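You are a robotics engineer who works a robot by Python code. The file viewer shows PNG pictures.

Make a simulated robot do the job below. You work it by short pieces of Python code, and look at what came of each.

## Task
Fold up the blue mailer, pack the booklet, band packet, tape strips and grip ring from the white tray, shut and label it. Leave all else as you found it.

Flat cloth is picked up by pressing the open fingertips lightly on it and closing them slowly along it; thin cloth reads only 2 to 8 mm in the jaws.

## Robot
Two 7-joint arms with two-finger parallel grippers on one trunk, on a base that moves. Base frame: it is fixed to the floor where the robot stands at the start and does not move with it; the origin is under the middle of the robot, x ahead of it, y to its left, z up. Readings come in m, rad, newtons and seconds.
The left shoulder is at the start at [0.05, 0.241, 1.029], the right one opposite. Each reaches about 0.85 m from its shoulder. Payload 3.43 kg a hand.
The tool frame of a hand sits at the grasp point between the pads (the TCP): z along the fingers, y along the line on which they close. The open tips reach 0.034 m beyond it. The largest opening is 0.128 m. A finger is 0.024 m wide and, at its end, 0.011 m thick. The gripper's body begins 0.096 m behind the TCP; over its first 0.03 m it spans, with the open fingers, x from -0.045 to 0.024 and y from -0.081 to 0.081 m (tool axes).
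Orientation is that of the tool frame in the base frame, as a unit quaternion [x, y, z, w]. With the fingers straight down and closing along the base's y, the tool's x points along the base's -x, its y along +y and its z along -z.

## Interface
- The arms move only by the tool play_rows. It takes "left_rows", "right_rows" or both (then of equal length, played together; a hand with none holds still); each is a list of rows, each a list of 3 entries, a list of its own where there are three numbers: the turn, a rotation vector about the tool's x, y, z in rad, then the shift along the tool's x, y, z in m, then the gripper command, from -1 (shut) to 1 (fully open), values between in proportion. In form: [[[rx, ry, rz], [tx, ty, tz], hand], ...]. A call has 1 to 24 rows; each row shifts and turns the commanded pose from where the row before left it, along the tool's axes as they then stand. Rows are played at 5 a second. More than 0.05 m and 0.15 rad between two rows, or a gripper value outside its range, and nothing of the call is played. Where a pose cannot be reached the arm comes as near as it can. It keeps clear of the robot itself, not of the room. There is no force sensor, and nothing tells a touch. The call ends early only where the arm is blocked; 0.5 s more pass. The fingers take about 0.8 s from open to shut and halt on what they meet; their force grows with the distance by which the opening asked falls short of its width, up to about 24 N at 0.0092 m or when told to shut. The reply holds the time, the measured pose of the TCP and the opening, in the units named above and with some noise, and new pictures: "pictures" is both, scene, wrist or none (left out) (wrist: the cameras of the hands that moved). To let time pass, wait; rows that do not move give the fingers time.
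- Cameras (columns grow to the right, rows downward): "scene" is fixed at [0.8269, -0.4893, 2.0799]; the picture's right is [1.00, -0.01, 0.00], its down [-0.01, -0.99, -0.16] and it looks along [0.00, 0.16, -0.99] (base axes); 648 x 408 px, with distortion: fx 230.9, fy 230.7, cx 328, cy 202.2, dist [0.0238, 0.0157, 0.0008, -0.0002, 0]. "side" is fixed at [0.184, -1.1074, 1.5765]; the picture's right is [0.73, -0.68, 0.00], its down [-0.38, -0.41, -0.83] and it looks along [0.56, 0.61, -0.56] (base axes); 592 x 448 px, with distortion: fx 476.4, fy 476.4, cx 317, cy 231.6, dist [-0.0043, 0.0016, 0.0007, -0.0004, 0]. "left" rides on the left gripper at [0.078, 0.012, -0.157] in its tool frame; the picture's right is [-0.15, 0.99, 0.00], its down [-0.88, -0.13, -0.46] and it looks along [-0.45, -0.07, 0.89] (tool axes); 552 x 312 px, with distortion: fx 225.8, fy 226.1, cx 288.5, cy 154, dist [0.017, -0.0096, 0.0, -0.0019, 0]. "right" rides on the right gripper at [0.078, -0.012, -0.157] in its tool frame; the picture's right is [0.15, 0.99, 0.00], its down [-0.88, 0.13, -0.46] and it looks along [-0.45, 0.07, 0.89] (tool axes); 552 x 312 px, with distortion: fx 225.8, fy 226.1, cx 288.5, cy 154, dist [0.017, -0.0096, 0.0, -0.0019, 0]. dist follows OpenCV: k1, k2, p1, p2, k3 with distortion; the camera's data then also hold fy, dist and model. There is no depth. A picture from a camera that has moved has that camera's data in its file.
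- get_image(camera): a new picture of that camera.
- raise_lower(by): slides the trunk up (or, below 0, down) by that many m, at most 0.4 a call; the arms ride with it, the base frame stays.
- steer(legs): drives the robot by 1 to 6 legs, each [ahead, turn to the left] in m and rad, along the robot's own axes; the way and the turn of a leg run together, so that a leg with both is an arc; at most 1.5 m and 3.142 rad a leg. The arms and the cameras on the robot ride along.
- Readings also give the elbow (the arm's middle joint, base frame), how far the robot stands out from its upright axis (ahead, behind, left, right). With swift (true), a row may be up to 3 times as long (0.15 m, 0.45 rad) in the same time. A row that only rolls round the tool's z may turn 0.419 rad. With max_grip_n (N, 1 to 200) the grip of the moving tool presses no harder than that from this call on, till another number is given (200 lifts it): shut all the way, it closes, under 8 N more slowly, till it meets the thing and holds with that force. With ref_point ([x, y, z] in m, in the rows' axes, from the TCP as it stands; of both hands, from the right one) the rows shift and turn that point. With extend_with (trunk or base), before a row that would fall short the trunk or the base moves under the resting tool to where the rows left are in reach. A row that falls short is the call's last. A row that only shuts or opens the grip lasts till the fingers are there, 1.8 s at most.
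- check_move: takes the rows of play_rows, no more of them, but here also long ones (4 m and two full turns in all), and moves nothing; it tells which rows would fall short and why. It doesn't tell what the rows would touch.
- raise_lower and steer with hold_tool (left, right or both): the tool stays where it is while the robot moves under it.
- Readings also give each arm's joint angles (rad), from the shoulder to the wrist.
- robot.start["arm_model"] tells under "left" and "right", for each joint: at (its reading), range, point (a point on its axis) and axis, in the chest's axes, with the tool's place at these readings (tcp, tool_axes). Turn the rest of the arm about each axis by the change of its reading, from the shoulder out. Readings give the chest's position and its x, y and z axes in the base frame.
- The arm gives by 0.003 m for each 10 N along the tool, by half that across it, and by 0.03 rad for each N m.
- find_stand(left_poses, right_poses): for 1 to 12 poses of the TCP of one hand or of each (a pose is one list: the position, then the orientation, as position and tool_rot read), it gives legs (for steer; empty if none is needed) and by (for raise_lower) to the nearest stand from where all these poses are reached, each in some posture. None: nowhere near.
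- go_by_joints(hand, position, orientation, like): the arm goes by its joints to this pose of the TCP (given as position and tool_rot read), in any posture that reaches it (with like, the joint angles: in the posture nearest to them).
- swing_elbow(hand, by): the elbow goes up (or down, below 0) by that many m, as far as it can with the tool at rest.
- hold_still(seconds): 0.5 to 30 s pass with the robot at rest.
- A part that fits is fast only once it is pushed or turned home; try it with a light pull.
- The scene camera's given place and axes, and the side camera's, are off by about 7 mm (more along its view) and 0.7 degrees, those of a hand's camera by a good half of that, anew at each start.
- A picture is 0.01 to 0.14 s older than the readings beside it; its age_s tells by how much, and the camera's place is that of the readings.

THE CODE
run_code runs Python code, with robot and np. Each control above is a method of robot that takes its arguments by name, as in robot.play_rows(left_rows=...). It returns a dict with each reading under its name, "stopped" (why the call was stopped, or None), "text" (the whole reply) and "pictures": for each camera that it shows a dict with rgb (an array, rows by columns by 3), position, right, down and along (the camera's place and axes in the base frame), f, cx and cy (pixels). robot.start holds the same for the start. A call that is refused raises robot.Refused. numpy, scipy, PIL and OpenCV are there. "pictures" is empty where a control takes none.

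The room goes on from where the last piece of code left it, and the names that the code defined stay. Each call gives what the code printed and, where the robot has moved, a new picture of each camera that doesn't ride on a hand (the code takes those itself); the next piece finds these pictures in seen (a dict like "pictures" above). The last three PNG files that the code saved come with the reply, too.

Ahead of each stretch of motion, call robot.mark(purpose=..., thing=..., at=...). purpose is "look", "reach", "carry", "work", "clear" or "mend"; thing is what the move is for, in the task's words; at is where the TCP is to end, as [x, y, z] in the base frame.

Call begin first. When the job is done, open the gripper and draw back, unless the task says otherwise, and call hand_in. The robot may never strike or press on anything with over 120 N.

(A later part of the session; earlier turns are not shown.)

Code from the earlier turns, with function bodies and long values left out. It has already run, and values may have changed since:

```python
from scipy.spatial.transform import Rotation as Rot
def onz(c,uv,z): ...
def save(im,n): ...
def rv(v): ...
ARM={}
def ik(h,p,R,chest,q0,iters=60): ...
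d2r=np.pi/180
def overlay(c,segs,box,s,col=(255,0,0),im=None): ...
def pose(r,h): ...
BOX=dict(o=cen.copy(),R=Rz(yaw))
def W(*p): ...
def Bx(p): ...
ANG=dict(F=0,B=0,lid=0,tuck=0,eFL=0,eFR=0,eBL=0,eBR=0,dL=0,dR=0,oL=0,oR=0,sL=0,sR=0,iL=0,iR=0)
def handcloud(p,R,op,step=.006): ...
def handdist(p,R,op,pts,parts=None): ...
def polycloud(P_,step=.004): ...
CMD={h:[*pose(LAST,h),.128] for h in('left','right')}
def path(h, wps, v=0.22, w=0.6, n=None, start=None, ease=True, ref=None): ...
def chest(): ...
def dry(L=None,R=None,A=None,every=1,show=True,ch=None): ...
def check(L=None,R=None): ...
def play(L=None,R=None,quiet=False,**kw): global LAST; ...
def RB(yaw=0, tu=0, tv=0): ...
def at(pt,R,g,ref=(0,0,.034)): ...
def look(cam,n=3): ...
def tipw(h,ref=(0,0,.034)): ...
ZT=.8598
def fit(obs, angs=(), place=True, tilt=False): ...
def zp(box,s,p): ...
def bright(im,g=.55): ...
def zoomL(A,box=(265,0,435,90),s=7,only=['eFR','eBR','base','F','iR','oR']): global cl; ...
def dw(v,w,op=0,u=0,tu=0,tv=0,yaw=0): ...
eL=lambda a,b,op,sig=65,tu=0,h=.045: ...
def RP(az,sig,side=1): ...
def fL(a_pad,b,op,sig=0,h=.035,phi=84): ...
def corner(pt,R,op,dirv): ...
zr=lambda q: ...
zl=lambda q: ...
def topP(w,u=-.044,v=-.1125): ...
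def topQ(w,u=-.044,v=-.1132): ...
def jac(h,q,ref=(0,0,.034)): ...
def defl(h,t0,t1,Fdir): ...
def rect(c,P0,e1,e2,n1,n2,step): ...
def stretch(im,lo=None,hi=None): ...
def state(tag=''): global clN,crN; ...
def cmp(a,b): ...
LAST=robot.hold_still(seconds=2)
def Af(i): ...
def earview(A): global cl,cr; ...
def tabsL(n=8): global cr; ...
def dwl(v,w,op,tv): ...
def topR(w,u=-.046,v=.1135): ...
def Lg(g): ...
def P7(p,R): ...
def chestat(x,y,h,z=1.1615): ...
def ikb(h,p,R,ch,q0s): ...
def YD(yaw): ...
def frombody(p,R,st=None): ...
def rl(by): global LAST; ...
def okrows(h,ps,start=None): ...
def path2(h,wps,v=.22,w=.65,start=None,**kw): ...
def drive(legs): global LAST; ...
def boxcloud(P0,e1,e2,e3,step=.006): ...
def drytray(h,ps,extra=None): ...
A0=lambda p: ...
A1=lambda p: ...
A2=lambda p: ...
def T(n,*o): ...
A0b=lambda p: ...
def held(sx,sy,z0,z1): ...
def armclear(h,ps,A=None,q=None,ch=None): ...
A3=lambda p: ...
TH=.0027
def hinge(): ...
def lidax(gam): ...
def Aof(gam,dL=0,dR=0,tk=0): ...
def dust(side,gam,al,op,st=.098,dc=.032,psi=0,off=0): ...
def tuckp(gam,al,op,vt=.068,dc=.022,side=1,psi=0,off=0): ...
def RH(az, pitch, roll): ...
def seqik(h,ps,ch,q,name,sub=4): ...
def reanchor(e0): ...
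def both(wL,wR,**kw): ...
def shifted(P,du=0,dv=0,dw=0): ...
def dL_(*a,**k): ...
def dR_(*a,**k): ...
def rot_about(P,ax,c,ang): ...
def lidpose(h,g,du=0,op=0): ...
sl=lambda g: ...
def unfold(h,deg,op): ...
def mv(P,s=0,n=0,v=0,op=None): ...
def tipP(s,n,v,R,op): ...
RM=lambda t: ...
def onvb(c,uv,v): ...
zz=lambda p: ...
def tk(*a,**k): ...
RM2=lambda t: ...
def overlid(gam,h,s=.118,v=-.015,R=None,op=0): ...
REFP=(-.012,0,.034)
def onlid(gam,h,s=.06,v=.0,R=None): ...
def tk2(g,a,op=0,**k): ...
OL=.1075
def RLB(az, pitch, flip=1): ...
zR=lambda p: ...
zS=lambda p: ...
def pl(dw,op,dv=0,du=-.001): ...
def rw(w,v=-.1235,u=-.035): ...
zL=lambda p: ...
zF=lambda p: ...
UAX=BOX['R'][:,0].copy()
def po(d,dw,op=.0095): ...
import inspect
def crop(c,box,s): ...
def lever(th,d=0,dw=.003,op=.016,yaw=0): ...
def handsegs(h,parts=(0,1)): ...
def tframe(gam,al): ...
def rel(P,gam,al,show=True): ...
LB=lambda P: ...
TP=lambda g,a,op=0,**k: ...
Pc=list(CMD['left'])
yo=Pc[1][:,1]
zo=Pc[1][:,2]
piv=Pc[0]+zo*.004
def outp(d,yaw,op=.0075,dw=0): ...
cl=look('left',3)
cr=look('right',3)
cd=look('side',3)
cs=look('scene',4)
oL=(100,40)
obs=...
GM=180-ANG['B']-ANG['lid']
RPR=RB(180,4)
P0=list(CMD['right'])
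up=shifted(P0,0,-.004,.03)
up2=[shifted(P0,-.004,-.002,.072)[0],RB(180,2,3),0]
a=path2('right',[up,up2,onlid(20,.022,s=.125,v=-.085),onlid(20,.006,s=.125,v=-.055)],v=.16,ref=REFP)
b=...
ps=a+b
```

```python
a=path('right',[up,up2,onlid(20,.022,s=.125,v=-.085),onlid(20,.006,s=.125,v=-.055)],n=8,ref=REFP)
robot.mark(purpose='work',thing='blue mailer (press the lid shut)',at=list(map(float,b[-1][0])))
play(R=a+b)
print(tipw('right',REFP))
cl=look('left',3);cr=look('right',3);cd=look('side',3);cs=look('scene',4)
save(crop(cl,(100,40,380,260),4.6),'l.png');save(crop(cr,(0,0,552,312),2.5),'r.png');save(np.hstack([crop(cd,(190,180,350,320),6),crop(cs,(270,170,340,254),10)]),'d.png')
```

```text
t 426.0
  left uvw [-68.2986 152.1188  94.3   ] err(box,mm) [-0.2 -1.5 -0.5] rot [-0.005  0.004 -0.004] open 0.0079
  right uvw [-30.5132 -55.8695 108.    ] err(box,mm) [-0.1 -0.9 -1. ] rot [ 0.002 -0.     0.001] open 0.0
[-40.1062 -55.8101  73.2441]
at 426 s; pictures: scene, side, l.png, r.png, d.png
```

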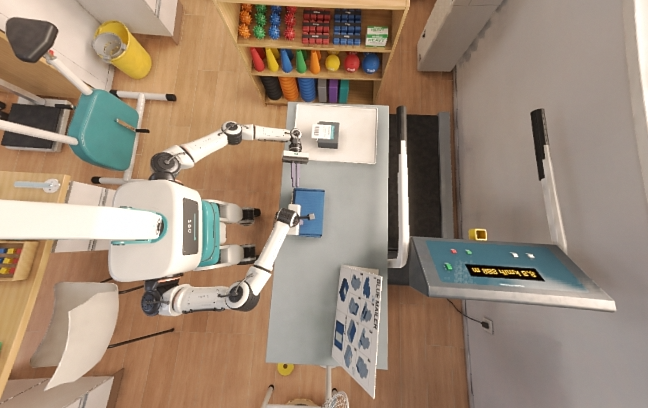

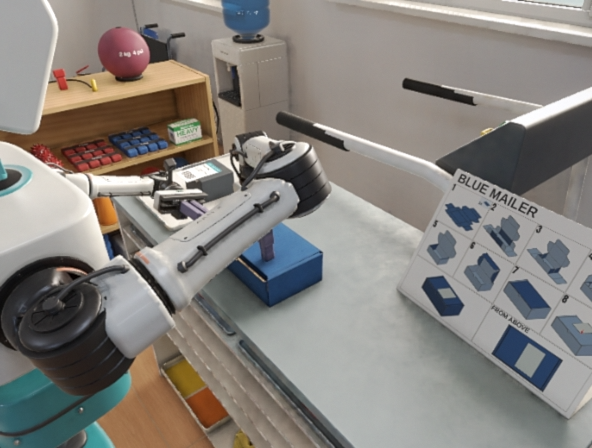

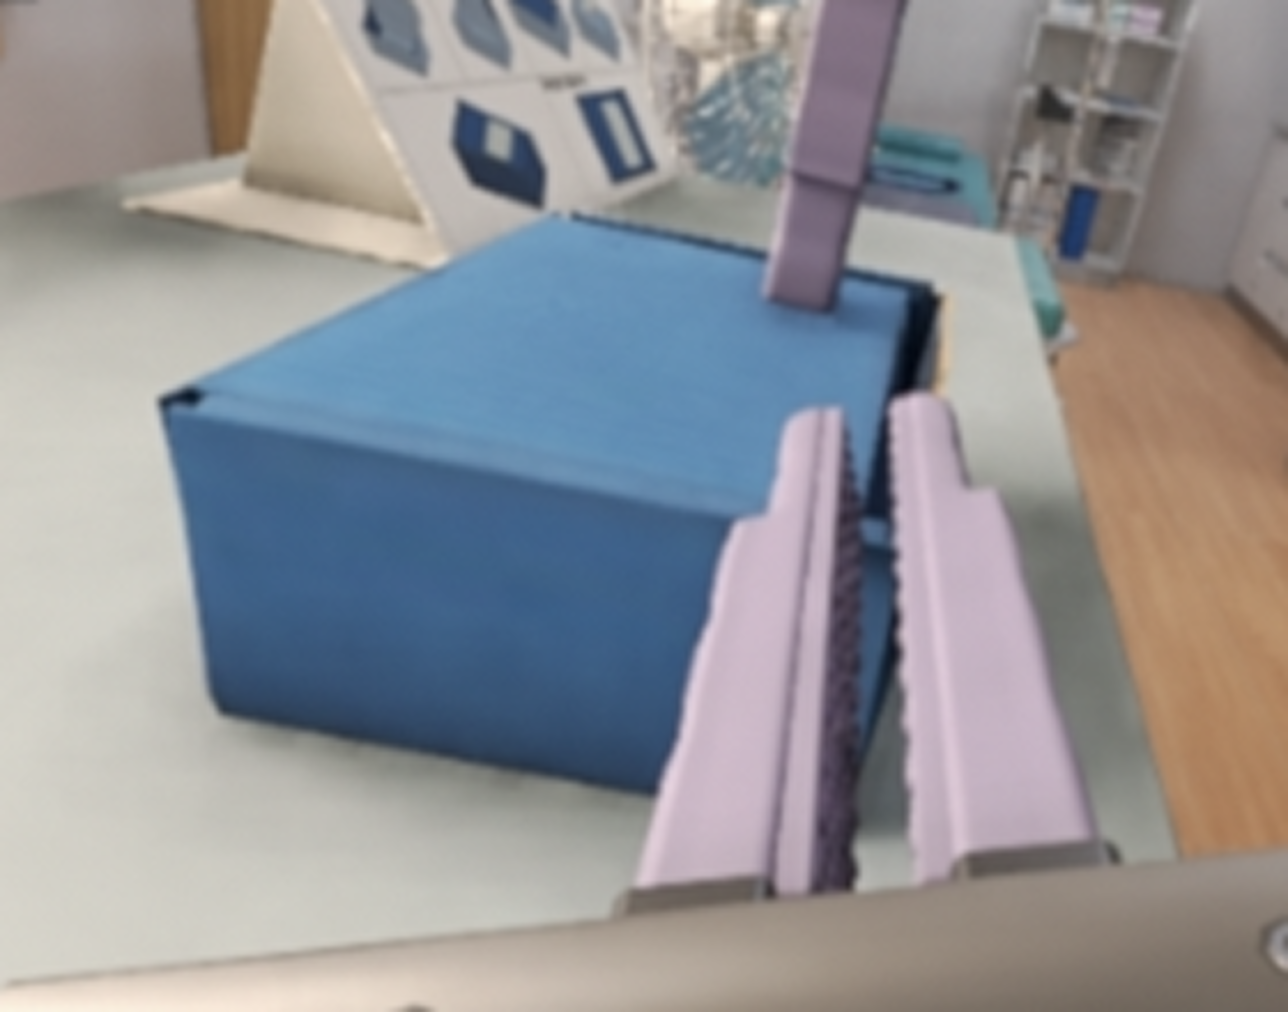

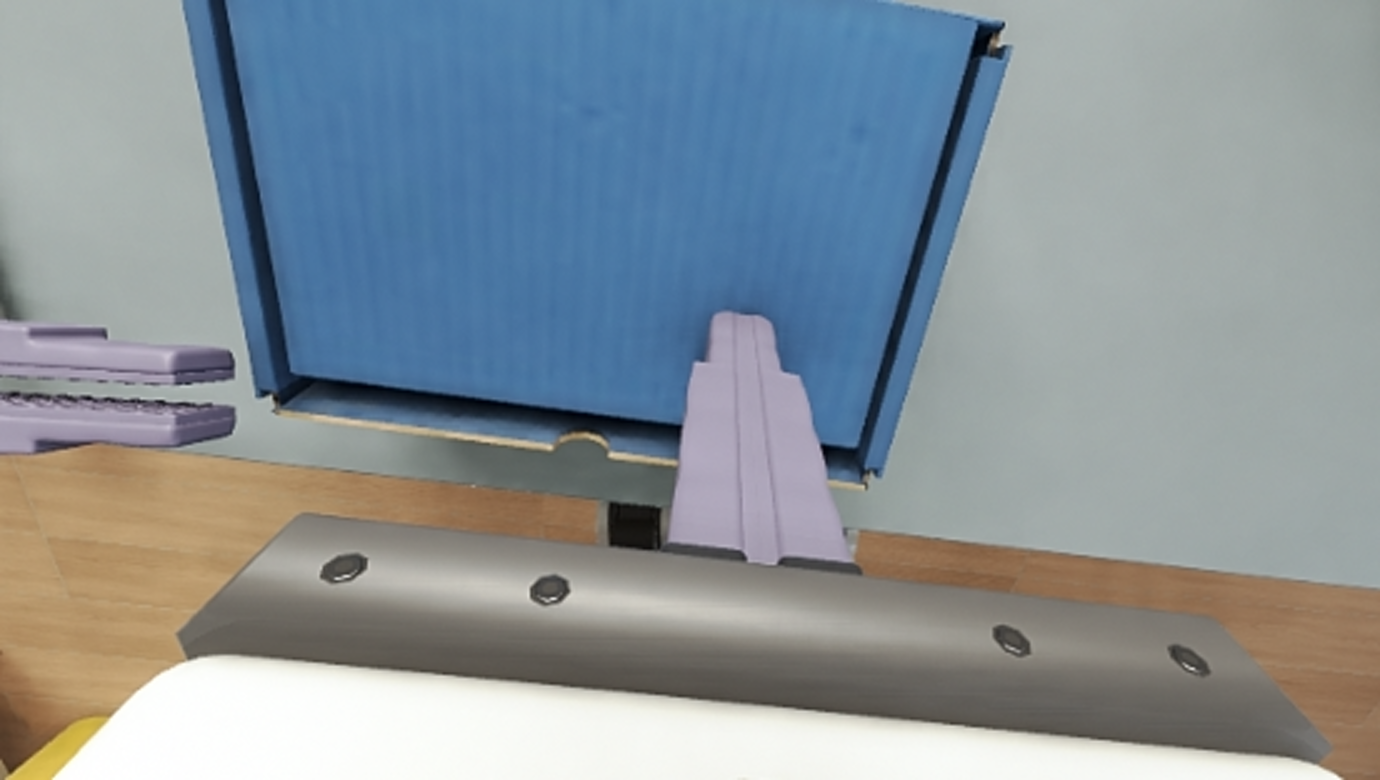

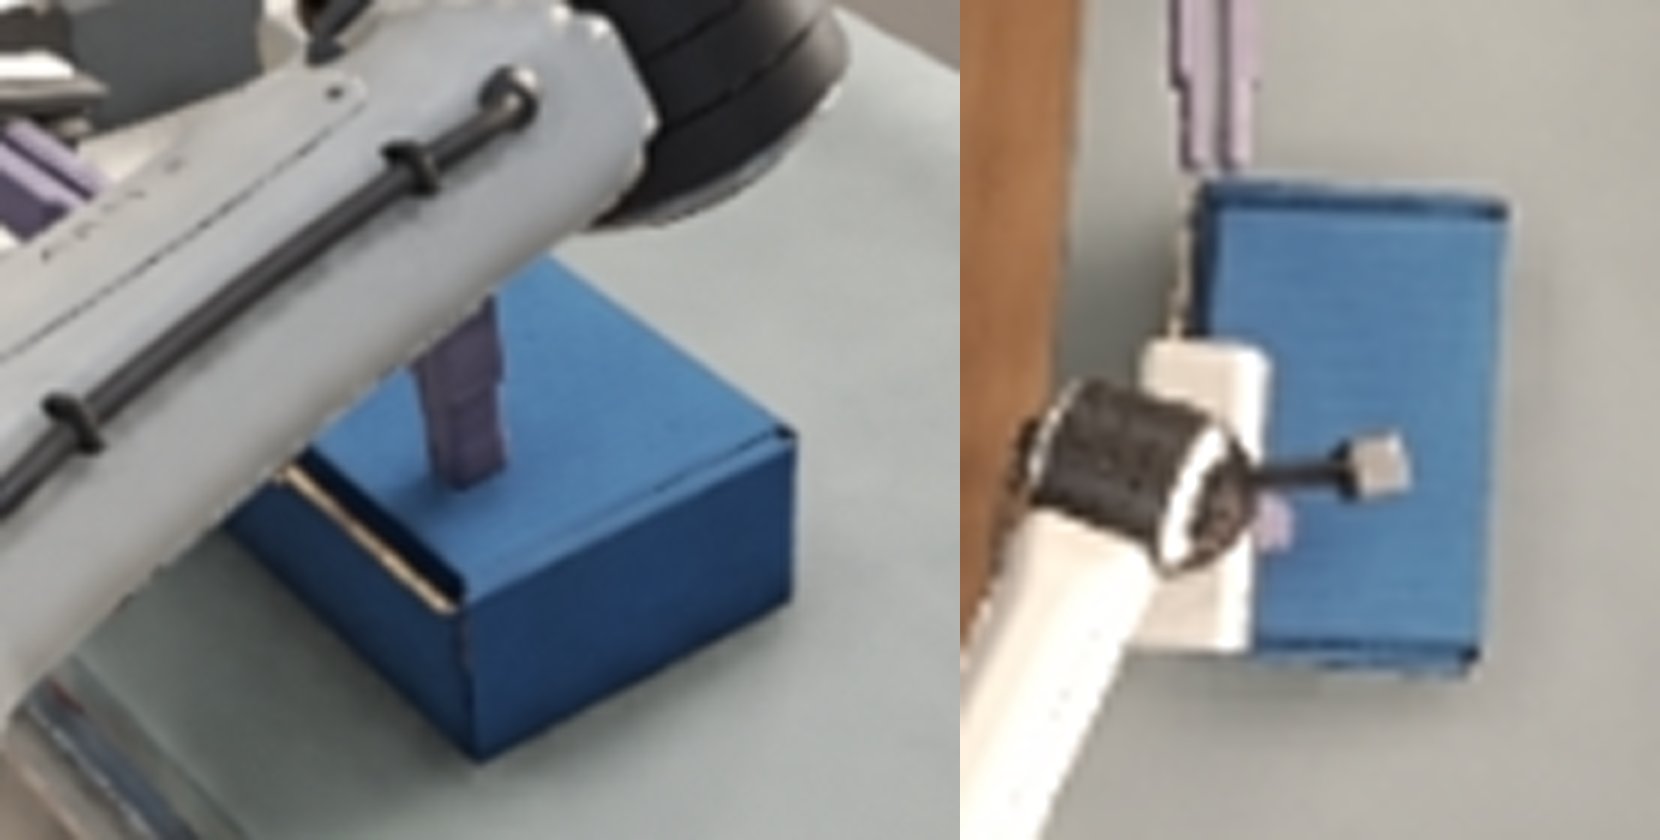

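```python
save(np.hstack([crop(cr,(370,0,420,45),14),crop(cr,(315,160,365,205),14)]),'r.png')
save(np.hstack([crop(cr,(90,135,140,180),14),crop(cl,(125,115,175,160),14)]),'r2.png')
save(crop(cd,(235,235,335,315),12),'d.png')
```

```text
at 426 s; pictures: r.png, r2.png, d.png
```

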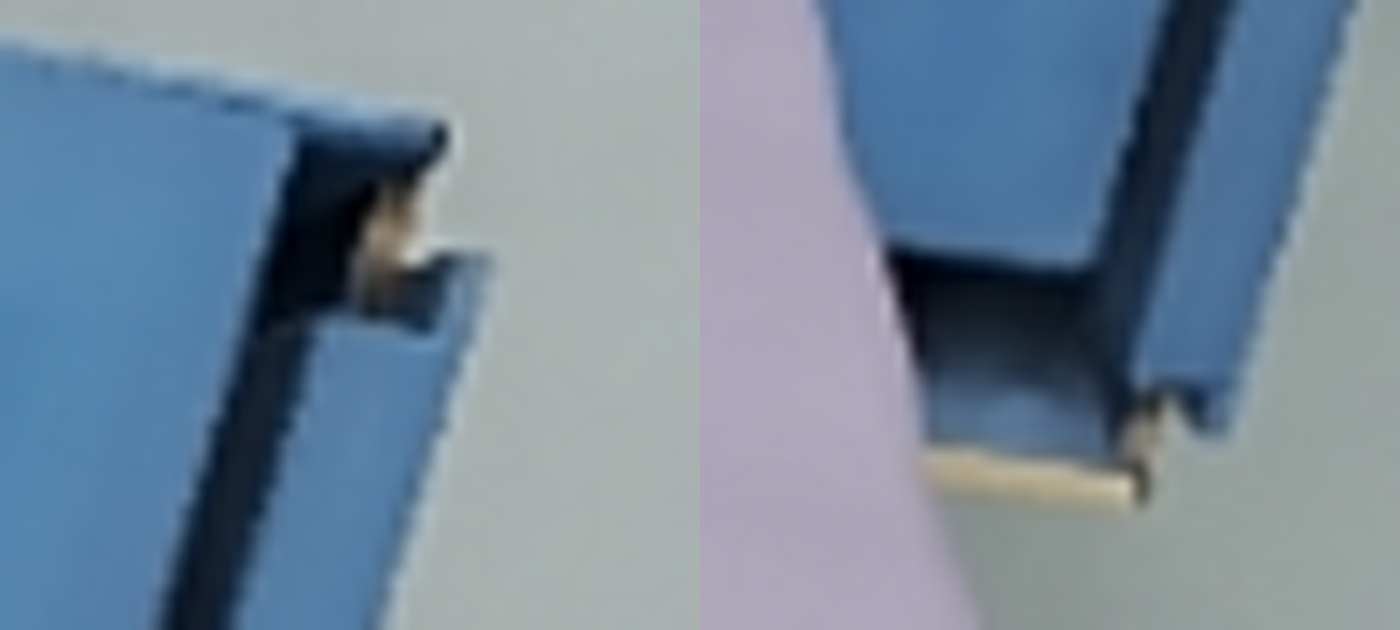

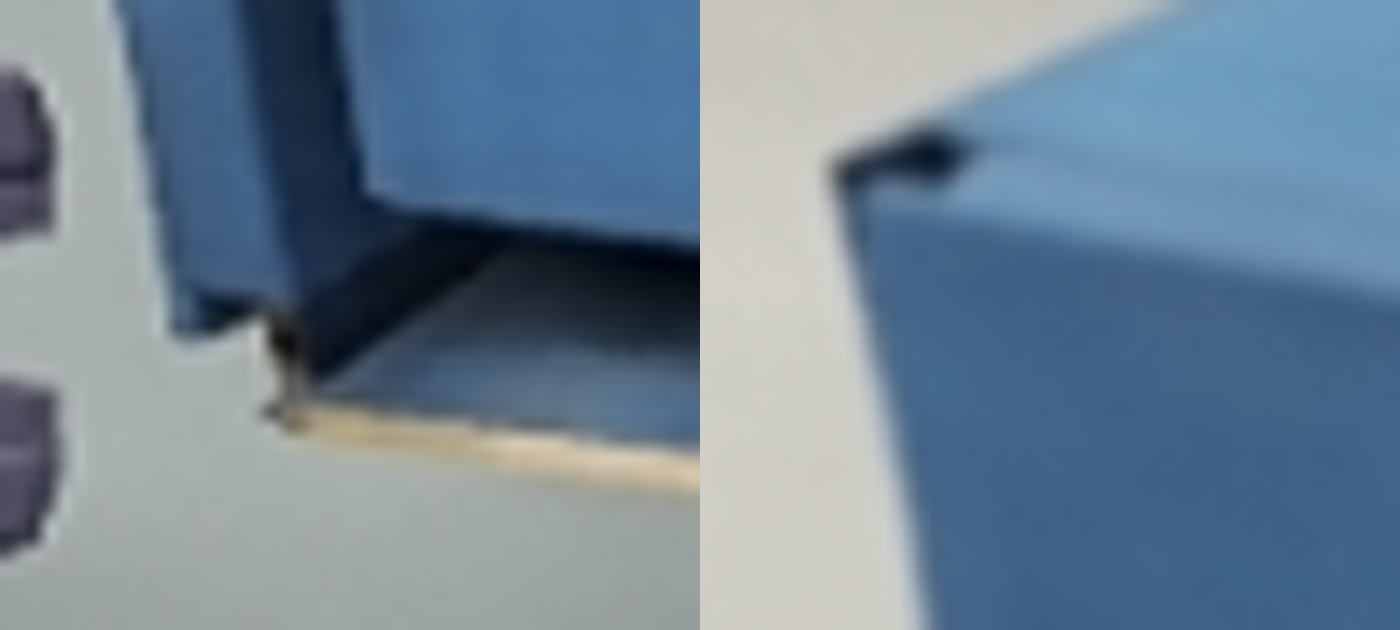

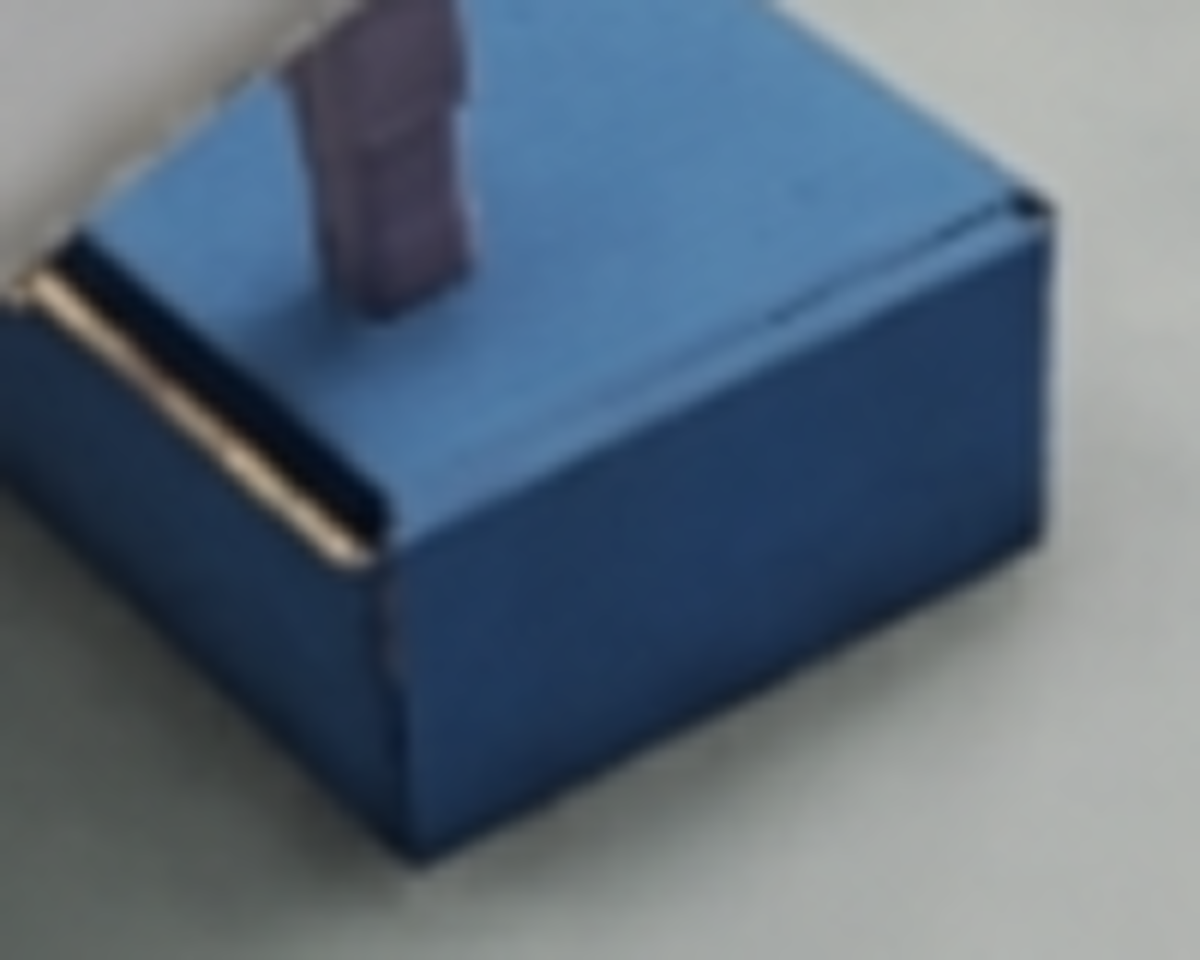

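```python
Z=BOX['o'][2]+.0745
pts={'back wall R':((370,0),(447,122)),'side R back':((370,0),(495,258)),'lid BR':((370,0),(298,120)),'side R front':((315,160),(528,435)),'front wall R out':((315,160),(440,507)),'front wall R in':((315,160),(435,468)),'lid FR':((315,160),(392,270)),
'side L front':((90,135),(172,335)),'front wall L out':((90,135),(283,432)),'lid FL':((90,135),(365,195))}
Q={}
for k,(o,p) in pts.items():
    Q[k]=np.ravel(onz(cr,zp(o,14,p),Z-(.002 if 'lid F' in k else 0)));print('%-18s'%k,np.round(Bx(Q[k])*1e3,1))
for k,p in {'back wall L':(828,168),'side L back':(865,203),'lid BL':(945,122)}.items(): print(k,np.round(Bx(np.ravel(onz(cl,zp((125,115),14,(p[0]-700,p[1])),Z)))*1e3,1))
```

```text
back wall R        [  80.7 -117.4   74.5]
side R back        [  75.2 -121.9   74.5]
lid BR             [  79.6 -109.7   74.5]
side R front       [ -74.8 -121.7   74.5]
front wall R out   [ -81.6 -116.9   74.5]
front wall R in    [ -78.4 -115.8   74.5]
lid FR             [ -64.1 -109.6   72.5]
side L front       [-74.3 117.3  74.5]
front wall L out   [-80.6 111.2  74.5]
lid FL             [-63.2 104.8  72.5]
back wall L [ 79.8 114.1  74.5]
side L back [ 74.6 118.   74.5]
lid BL [ 78.8 103.8  74.5]
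at 426 s; pictures: none, as the robot has not moved
```

```python
BOX['o']=W(0,-.002,0);ANG['B']=86.5;ANG['F']=86;ANG['lid']=180-86.5+.6;ANG['tuck']=80
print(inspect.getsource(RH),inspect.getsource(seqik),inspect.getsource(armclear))
def tipP(p,R,op): return [np.array(p)-R[:,2]*.034,R,op]
BY=np.degrees(np.arctan2(UAX[1],UAX[0]));print('box yaw',BY)
for flip in (1,-1):
    pre=tipP((.70,.079,.945),RLB(-4,8,flip),.03);gr=tipP((.748,.075,.937),RLB(-4,8,flip),0)
    mid=tipP((.69,-.10,.99),RLB(-40,12,flip),.02) 
    pl=tipP(W(-.030,-.02,.09),RLB(BY,12,flip),0);back=tipP(W(-.07,-.02,.095),RLB(BY,12,flip),.01)
    ps=path2('left',[pre,gr,tipP((.72,.075,.99),RLB(-4,8,flip),0),tipP(W(-.03,.1,.14),RLB(BY,10,flip),0),pl,back])
    print('flip',flip,len(ps));q=np.array(LAST['left_joint angles'])
    for i,(p,R,g) in enumerate(ps):
        q,ep,er,mg,pts=ik('left',p,R,chest(),q,40)
        if i%3==0 or i==len(ps)-1: print(i,np.round(p,3),'ik %.0f/%.2f mg%.2f'%(ep*1e3,er,mg),np.round(q,2),'elbow',np.round(pts[3],2),'wrist',np.round(pts[5],2))
print(ARM['left']['rng'])
```

```text
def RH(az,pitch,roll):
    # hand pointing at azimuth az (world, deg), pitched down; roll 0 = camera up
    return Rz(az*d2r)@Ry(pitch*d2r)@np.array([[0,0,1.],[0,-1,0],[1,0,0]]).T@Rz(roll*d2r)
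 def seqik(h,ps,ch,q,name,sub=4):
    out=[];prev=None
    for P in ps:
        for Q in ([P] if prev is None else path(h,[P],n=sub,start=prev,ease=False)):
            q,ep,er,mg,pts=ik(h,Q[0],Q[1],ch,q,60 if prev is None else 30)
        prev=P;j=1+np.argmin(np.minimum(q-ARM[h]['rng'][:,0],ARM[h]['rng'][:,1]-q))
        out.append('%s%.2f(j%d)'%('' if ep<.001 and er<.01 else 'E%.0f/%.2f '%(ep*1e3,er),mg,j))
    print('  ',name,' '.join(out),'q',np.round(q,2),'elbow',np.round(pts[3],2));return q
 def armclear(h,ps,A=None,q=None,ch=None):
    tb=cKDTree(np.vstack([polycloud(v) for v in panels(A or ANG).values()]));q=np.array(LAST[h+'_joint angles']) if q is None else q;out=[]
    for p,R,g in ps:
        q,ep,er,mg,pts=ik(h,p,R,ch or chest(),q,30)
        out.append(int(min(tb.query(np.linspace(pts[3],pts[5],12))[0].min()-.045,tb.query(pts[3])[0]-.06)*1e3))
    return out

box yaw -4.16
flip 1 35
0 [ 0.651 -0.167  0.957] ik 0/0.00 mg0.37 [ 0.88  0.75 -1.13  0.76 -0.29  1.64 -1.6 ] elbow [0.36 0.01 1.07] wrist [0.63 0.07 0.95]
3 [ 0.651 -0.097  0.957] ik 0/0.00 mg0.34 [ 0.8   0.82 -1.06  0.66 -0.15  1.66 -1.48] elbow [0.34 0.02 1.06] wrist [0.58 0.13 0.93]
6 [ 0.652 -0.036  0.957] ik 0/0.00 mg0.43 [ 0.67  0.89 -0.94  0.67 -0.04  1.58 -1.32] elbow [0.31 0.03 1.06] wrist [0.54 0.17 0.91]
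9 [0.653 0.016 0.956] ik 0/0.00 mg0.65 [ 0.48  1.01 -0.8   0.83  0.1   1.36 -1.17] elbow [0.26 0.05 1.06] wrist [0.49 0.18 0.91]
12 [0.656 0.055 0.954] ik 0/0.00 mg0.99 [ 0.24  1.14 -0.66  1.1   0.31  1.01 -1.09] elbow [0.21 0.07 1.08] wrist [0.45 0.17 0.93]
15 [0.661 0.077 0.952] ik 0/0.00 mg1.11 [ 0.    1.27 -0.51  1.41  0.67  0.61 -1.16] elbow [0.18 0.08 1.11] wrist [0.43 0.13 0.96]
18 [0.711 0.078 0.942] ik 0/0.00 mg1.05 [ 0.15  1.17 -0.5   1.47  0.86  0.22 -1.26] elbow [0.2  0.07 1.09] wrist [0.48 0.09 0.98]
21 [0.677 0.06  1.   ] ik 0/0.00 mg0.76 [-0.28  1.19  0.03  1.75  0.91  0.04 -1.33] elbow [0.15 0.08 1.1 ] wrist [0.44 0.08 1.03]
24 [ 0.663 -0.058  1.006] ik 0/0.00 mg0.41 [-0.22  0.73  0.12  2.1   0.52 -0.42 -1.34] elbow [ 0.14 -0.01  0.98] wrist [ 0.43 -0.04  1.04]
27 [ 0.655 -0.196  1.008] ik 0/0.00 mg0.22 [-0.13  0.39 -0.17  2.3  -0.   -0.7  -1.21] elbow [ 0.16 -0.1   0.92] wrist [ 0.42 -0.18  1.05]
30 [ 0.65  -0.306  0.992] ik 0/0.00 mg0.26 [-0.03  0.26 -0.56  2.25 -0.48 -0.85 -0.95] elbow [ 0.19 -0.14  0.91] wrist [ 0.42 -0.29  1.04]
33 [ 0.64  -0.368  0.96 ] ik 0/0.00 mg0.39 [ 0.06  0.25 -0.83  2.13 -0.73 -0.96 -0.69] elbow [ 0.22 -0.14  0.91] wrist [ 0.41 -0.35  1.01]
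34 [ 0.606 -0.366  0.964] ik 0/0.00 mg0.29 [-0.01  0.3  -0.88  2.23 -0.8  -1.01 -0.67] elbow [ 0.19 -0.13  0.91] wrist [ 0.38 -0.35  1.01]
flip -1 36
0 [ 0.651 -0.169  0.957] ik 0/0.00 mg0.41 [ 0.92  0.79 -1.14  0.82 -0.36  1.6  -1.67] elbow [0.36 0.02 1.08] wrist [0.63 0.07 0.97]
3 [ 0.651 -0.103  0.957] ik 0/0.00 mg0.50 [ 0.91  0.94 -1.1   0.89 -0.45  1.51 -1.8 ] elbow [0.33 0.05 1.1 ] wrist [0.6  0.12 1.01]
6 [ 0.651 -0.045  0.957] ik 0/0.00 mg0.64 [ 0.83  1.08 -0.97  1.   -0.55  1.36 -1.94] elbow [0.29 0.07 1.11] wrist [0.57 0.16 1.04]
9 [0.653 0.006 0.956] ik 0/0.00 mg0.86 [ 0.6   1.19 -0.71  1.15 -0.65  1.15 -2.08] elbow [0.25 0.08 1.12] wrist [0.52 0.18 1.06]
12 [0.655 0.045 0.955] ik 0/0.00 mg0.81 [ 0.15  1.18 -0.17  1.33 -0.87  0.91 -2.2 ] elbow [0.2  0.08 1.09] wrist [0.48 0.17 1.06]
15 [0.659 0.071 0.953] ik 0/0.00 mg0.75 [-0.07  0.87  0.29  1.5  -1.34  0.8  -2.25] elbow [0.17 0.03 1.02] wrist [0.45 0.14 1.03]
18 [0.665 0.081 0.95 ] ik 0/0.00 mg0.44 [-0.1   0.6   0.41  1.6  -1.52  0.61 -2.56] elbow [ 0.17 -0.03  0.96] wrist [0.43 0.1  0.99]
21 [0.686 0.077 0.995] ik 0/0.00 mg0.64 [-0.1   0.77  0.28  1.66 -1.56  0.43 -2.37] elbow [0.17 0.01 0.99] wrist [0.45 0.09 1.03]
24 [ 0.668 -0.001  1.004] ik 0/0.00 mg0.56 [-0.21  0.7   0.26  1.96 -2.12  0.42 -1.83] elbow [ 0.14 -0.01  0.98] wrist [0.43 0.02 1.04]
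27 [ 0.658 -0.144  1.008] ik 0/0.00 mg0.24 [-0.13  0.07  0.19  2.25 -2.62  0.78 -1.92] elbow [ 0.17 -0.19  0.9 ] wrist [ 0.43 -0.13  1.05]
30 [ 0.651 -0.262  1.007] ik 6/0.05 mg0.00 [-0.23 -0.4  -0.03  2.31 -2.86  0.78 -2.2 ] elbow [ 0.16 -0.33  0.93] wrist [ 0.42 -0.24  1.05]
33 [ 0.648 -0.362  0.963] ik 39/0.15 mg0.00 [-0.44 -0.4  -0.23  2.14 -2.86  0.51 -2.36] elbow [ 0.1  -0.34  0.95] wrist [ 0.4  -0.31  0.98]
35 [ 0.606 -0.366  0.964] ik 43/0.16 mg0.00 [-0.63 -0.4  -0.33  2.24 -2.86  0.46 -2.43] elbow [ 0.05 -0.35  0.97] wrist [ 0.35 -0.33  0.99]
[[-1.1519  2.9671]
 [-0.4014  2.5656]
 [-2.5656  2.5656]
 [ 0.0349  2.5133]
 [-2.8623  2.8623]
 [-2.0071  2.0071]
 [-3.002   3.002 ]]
at 426 s; pictures: none, as the robot has not moved
```

```python
UAX=BOX['R'][:,0].copy();VAX=BOX['R'][:,1].copy();BY=np.degrees(np.arctan2(UAX[1],UAX[0]))
pre=tipP((.695,.079,.943),RLB(-4,8,1),.03);gr=tipP((.746,.075,.936),RLB(-4,8,1),0)
m1=tipP((.655,-.16,.975),RH(-70,5,-30),.012);m2=tipP((.672,.0,.975),RH(-28,9,-70),.025)
print(Rot.from_matrix(CMD['left'][1].T@RH(-88,0,-18)).as_rotvec(),Rot.from_matrix(CMD['left'][1].T@RH(-88,0,18)).as_rotvec())
psL=path2('left',[m1,m2,pre],v=.2)
TRAYC=polycloud(np.array([(0.616,-0.052,.875),(1.072,-0.079,.875),(1.094,0.249,.875),(0.636,0.27,.875)]))
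ex=lambda p,R,g:'tray %.0f table %.0f'%(handdist(p,R,g,TRAYC)*1e3,(handcloud(p,R,g,.03)[:,2].min()-ZT)*1e3)
drytray('left',psL+[gr],ex)
for az in (0,-20):
    Q=lambda R:R@rv([0,az*d2r*np.sign(R[2,1]),0])
    rt=[m1,m2,pre,tipP((.746,.075,.936),Q(gr[1]),0),tipP((.72,.075,.99),Q(RLB(-4,8,1)),0),tipP(W(-.03,.1,.14),Q(RLB(BY,10,1)),0),tipP(W(-.030,-.02,.09),Q(RLB(BY,10,1)),0),tipP(W(-.07,-.02,.095),Q(RLB(BY,10,1)),.01)]
    print(az,rt[-1][1][:,2],check(L=rt))
```

```text
[ 0.0043  0.0014 -0.0035] [ 0.0046 -0.      0.6248]
 0 [ 0.649 -0.178  0.963] g0.008 ik 0/0.00 mg0.48(j6) disp 62 box 22 hh 141 tray 38 table 53
 1 [ 0.646 -0.163  0.969] g0.010 ik 0/0.00 mg0.57(j6) disp 63 box 38 hh 149 tray 44 table 59
 2 [ 0.645 -0.148  0.975] g0.011 ik 0/0.00 mg0.66(j6) disp 59 box 54 hh 160 tray 48 table 63
 3 [ 0.644 -0.132  0.978] g0.012 ik 0/0.00 mg0.75(j6) disp 63 box 69 hh 172 tray 51 table 66
 4 [ 0.643 -0.116  0.978] g0.013 ik 0/0.00 mg0.81(j6) disp 64 box 83 hh 187 tray 48 table 63
 5 [ 0.643 -0.1    0.979] g0.014 ik 0/0.00 mg0.86(j6) disp 65 box 99 hh 202 tray 43 table 58
 6 [ 0.643 -0.083  0.979] g0.016 ik 0/0.00 mg0.92(j6) disp 74 box 115 hh 218 tray 39 table 55
 7 [ 0.643 -0.066  0.98 ] g0.017 ik 0/0.00 mg0.99(j6) disp 87 box 132 hh 233 tray 38 table 52
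 8 [ 0.643 -0.049  0.98 ] g0.019 ik 0/0.00 mg1.07(j6) disp 98 box 149 hh 249 tray 44 table 50
 9 [ 0.642 -0.032  0.98 ] g0.020 ik 0/0.00 mg1.08(j4) disp 91 box 167 hh 265 tray 53 table 50
10 [ 0.642 -0.016  0.98 ] g0.022 ik 0/0.00 mg1.03(j4) disp 77 box 185 hh 281 tray 62 table 50
11 [ 0.642 -0.     0.98 ] g0.023 ik 0/0.00 mg0.99(j4) disp 64 box 202 hh 298 tray 70 table 52
12 [0.642 0.015 0.98 ] g0.025 ik 0/0.00 mg0.94(j4) disp 55 box 218 hh 314 tray 75 table 55
13 [0.643 0.028 0.979] g0.026 ik 0/0.00 mg0.92(j4) disp 50 box 235 hh 330 tray 73 table 53
14 [0.646 0.04  0.974] g0.027 ik 0/0.00 mg0.91(j4) disp 47 box 250 hh 346 tray 69 table 48
15 [0.649 0.052 0.968] g0.028 ik 0/0.00 mg0.90(j4) disp 44 box 263 hh 362 tray 63 table 42
16 [0.653 0.062 0.962] g0.028 ik 0/0.00 mg0.90(j4) disp 41 box 276 hh 377 tray 56 table 36
17 [0.657 0.072 0.955] g0.029 ik 0/0.00 mg0.90(j4) disp 38 box 284 hh 381 tray 49 table 30
18 [0.661 0.081 0.948] g0.030 ik 0/0.00 mg0.91(j4) disp 36 box 284 hh 384 tray 43 table 25
19 [0.712 0.077 0.941] g0.000 ik 0/0.00 mg1.06(j4) disp -2 box 270 hh 374 tray 18 table 18
0 [ 0.9832 -0.056  -0.1736] every row is in reach
-20 [ 0.9045 -0.3941 -0.1632] every row is in reach
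at 426 s; pictures: scene, side
```

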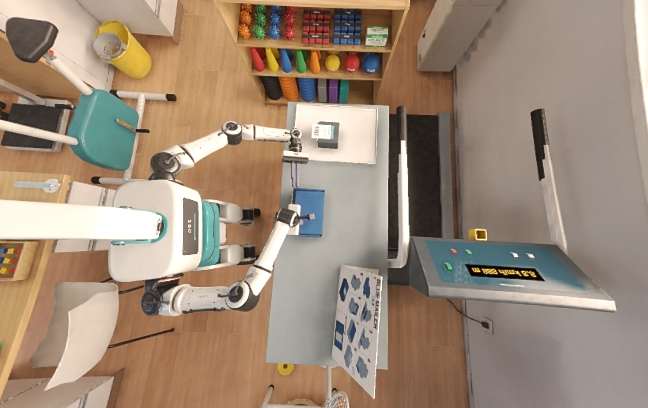

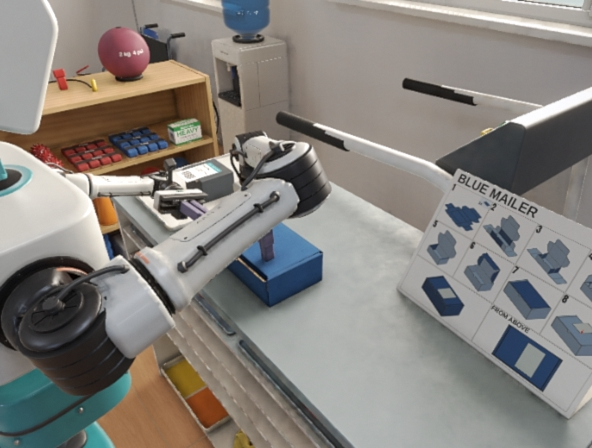

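```python
wait=at((-.005,-.10,.145),RB(180,8),0)
psR=path2('right',[shifted(CMD['right'],0,0,.025),wait],v=.12)
print(len(psR),check(L=psL,R=psR))
robot.mark(purpose='reach',thing='label',at=list(map(float,pre[0])))
play(L=psL,R=psR)
cl=look('left',4);cr=look('right',3);cd=look('side',3);cs=look('scene',4)
save(crop(cl,(0,0,552,312),2.5),'l.png');save(crop(cr,(0,0,552,312),2.5),'r.png');save(np.hstack([crop(cd,(130,140,260,240),7),crop(cs,(280,105,350,175),10)]),'d.png')
```

```text
5 every row is in reach
t 431.3
  left uvw [-72.6168 428.7174  86.3   ] err(box,mm) [ 0.4 -1.3  0.9] rot [-0.007  0.005 -0.006] open 0.0297
  right uvw [  -9.4254 -100.5461  176.3   ] err(box,mm) [ 0.3 -0.5 -2.4] rot [-0.     0.003  0.005] open 0.0
at 431 s; pictures: scene, side, l.png, r.png, d.png
```

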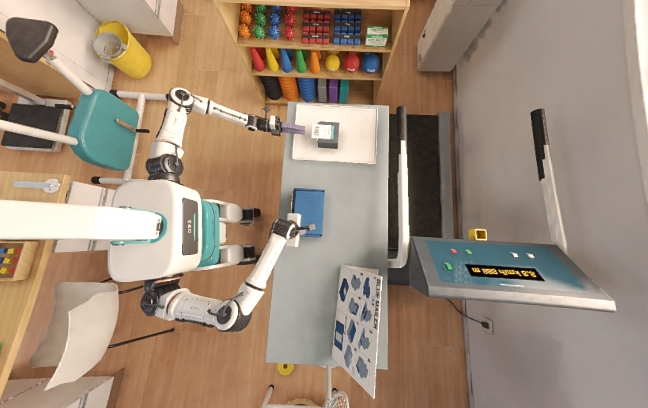

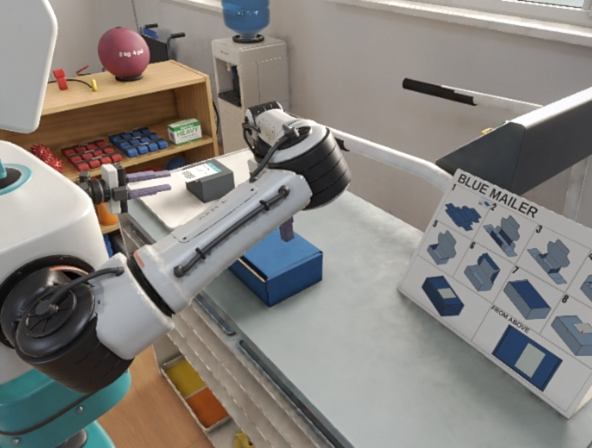

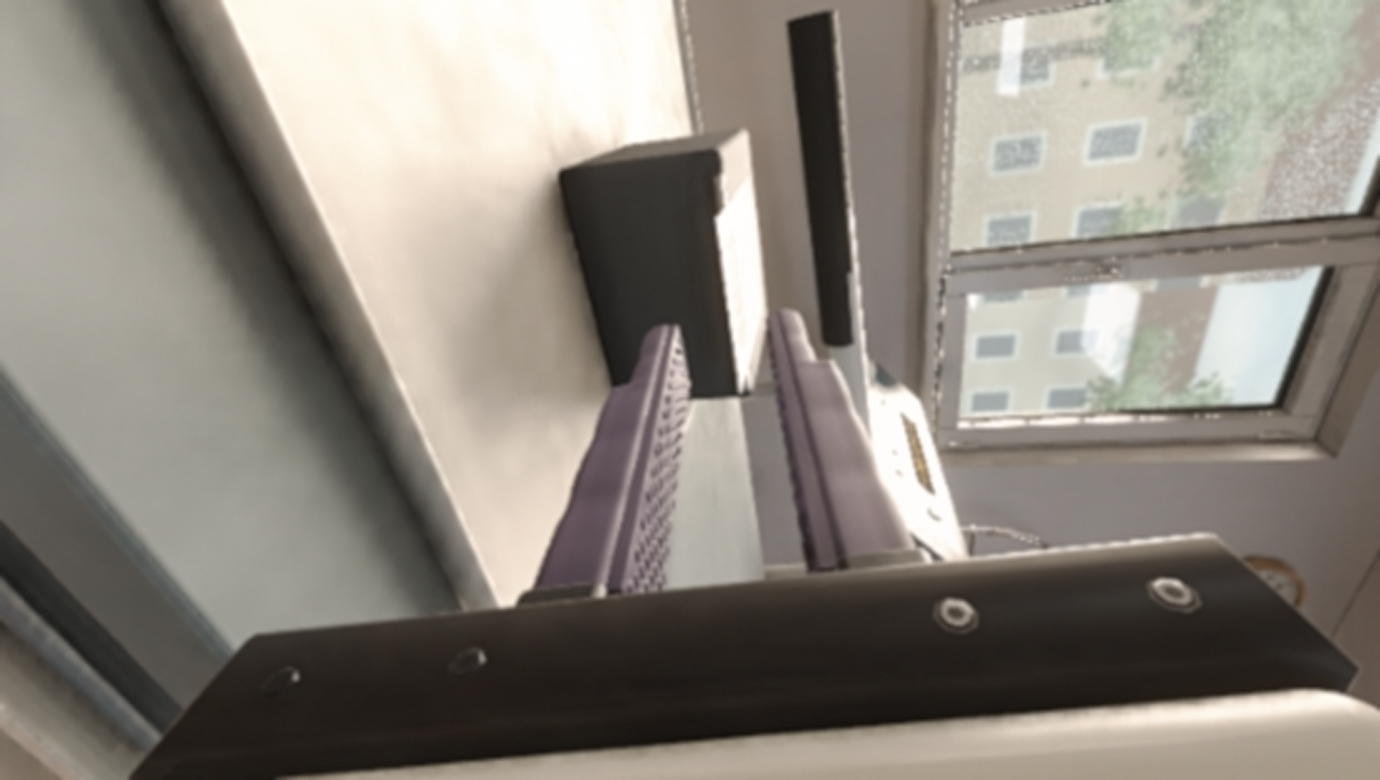

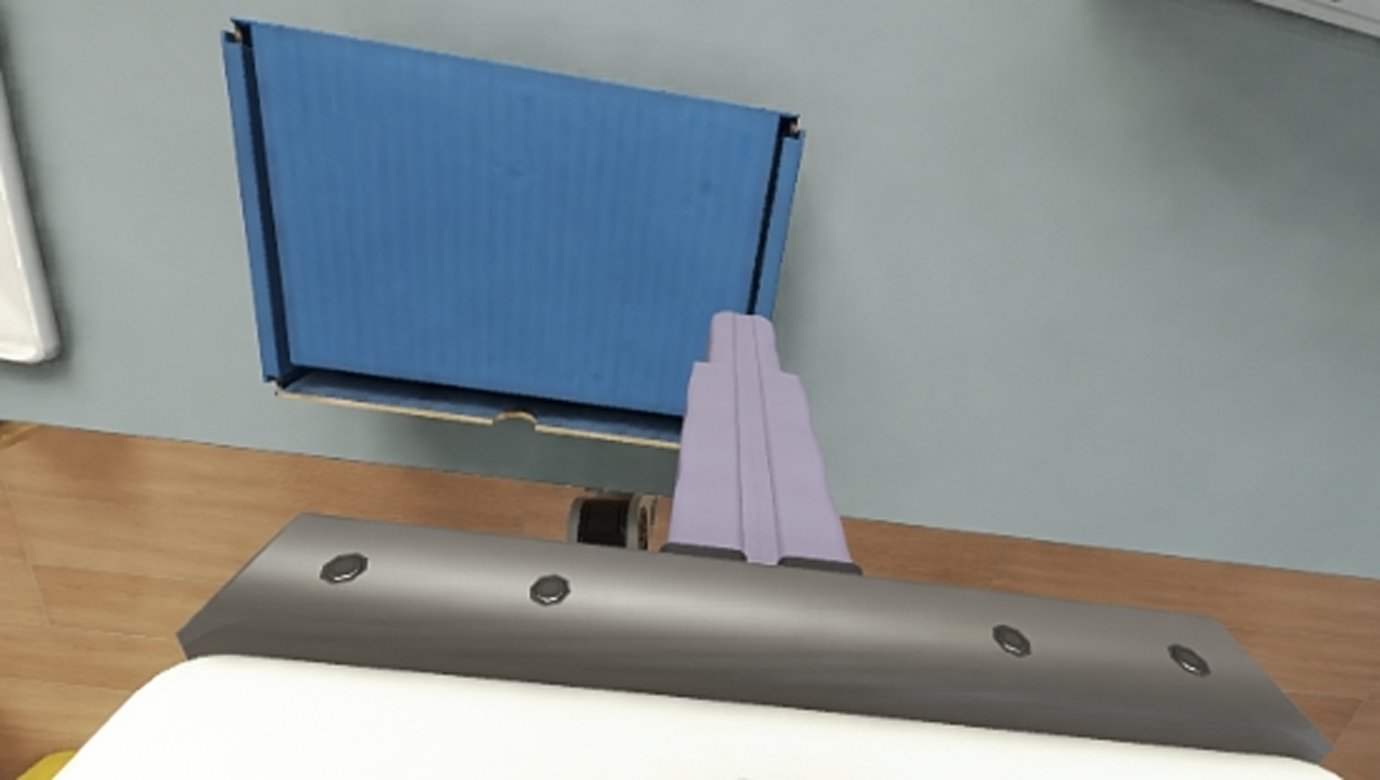

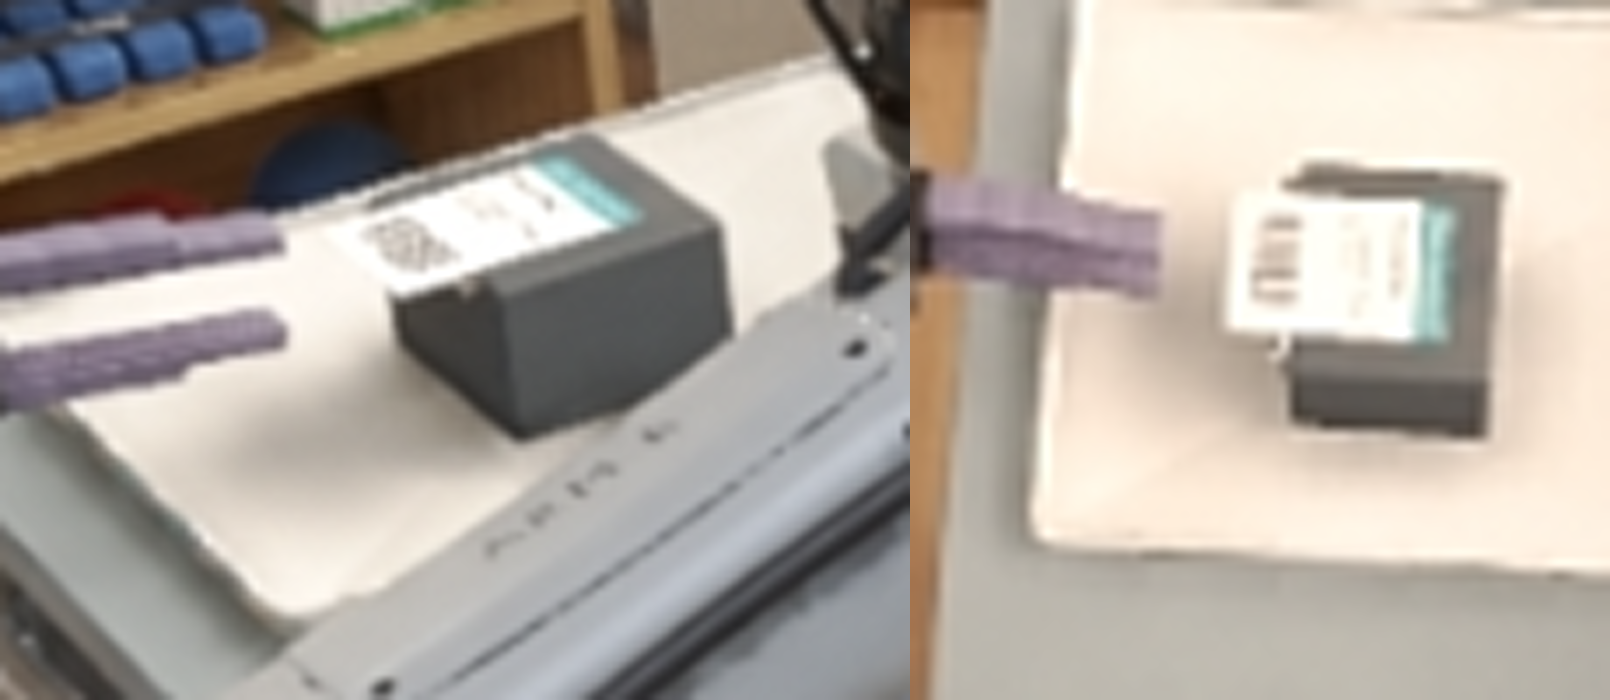

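```python
LC=np.array([(0.7253,0.038,.9355),(0.7325,0.115,.9355),(0.8465,0.106,.9355),(0.842,0.0305,.9355)])
segs=[(LC[i],LC[(i+1)%4]) for i in range(4)]
bx=(260,40,330,170)
save(np.hstack([crop(cl,bx,9),overlay(cl,segs,bx,9)]),'l.png')
bx=(170,155,230,190);save(np.vstack([crop(cd,bx,16),overlay(cd,segs,bx,16)]),'d.png')
bx=(305,115,345,150);save(np.hstack([crop(cs,bx,18),overlay(cs,segs,bx,18)]),'s.png')
```

```text
at 431 s; pictures: l.png, d.png, s.png
```

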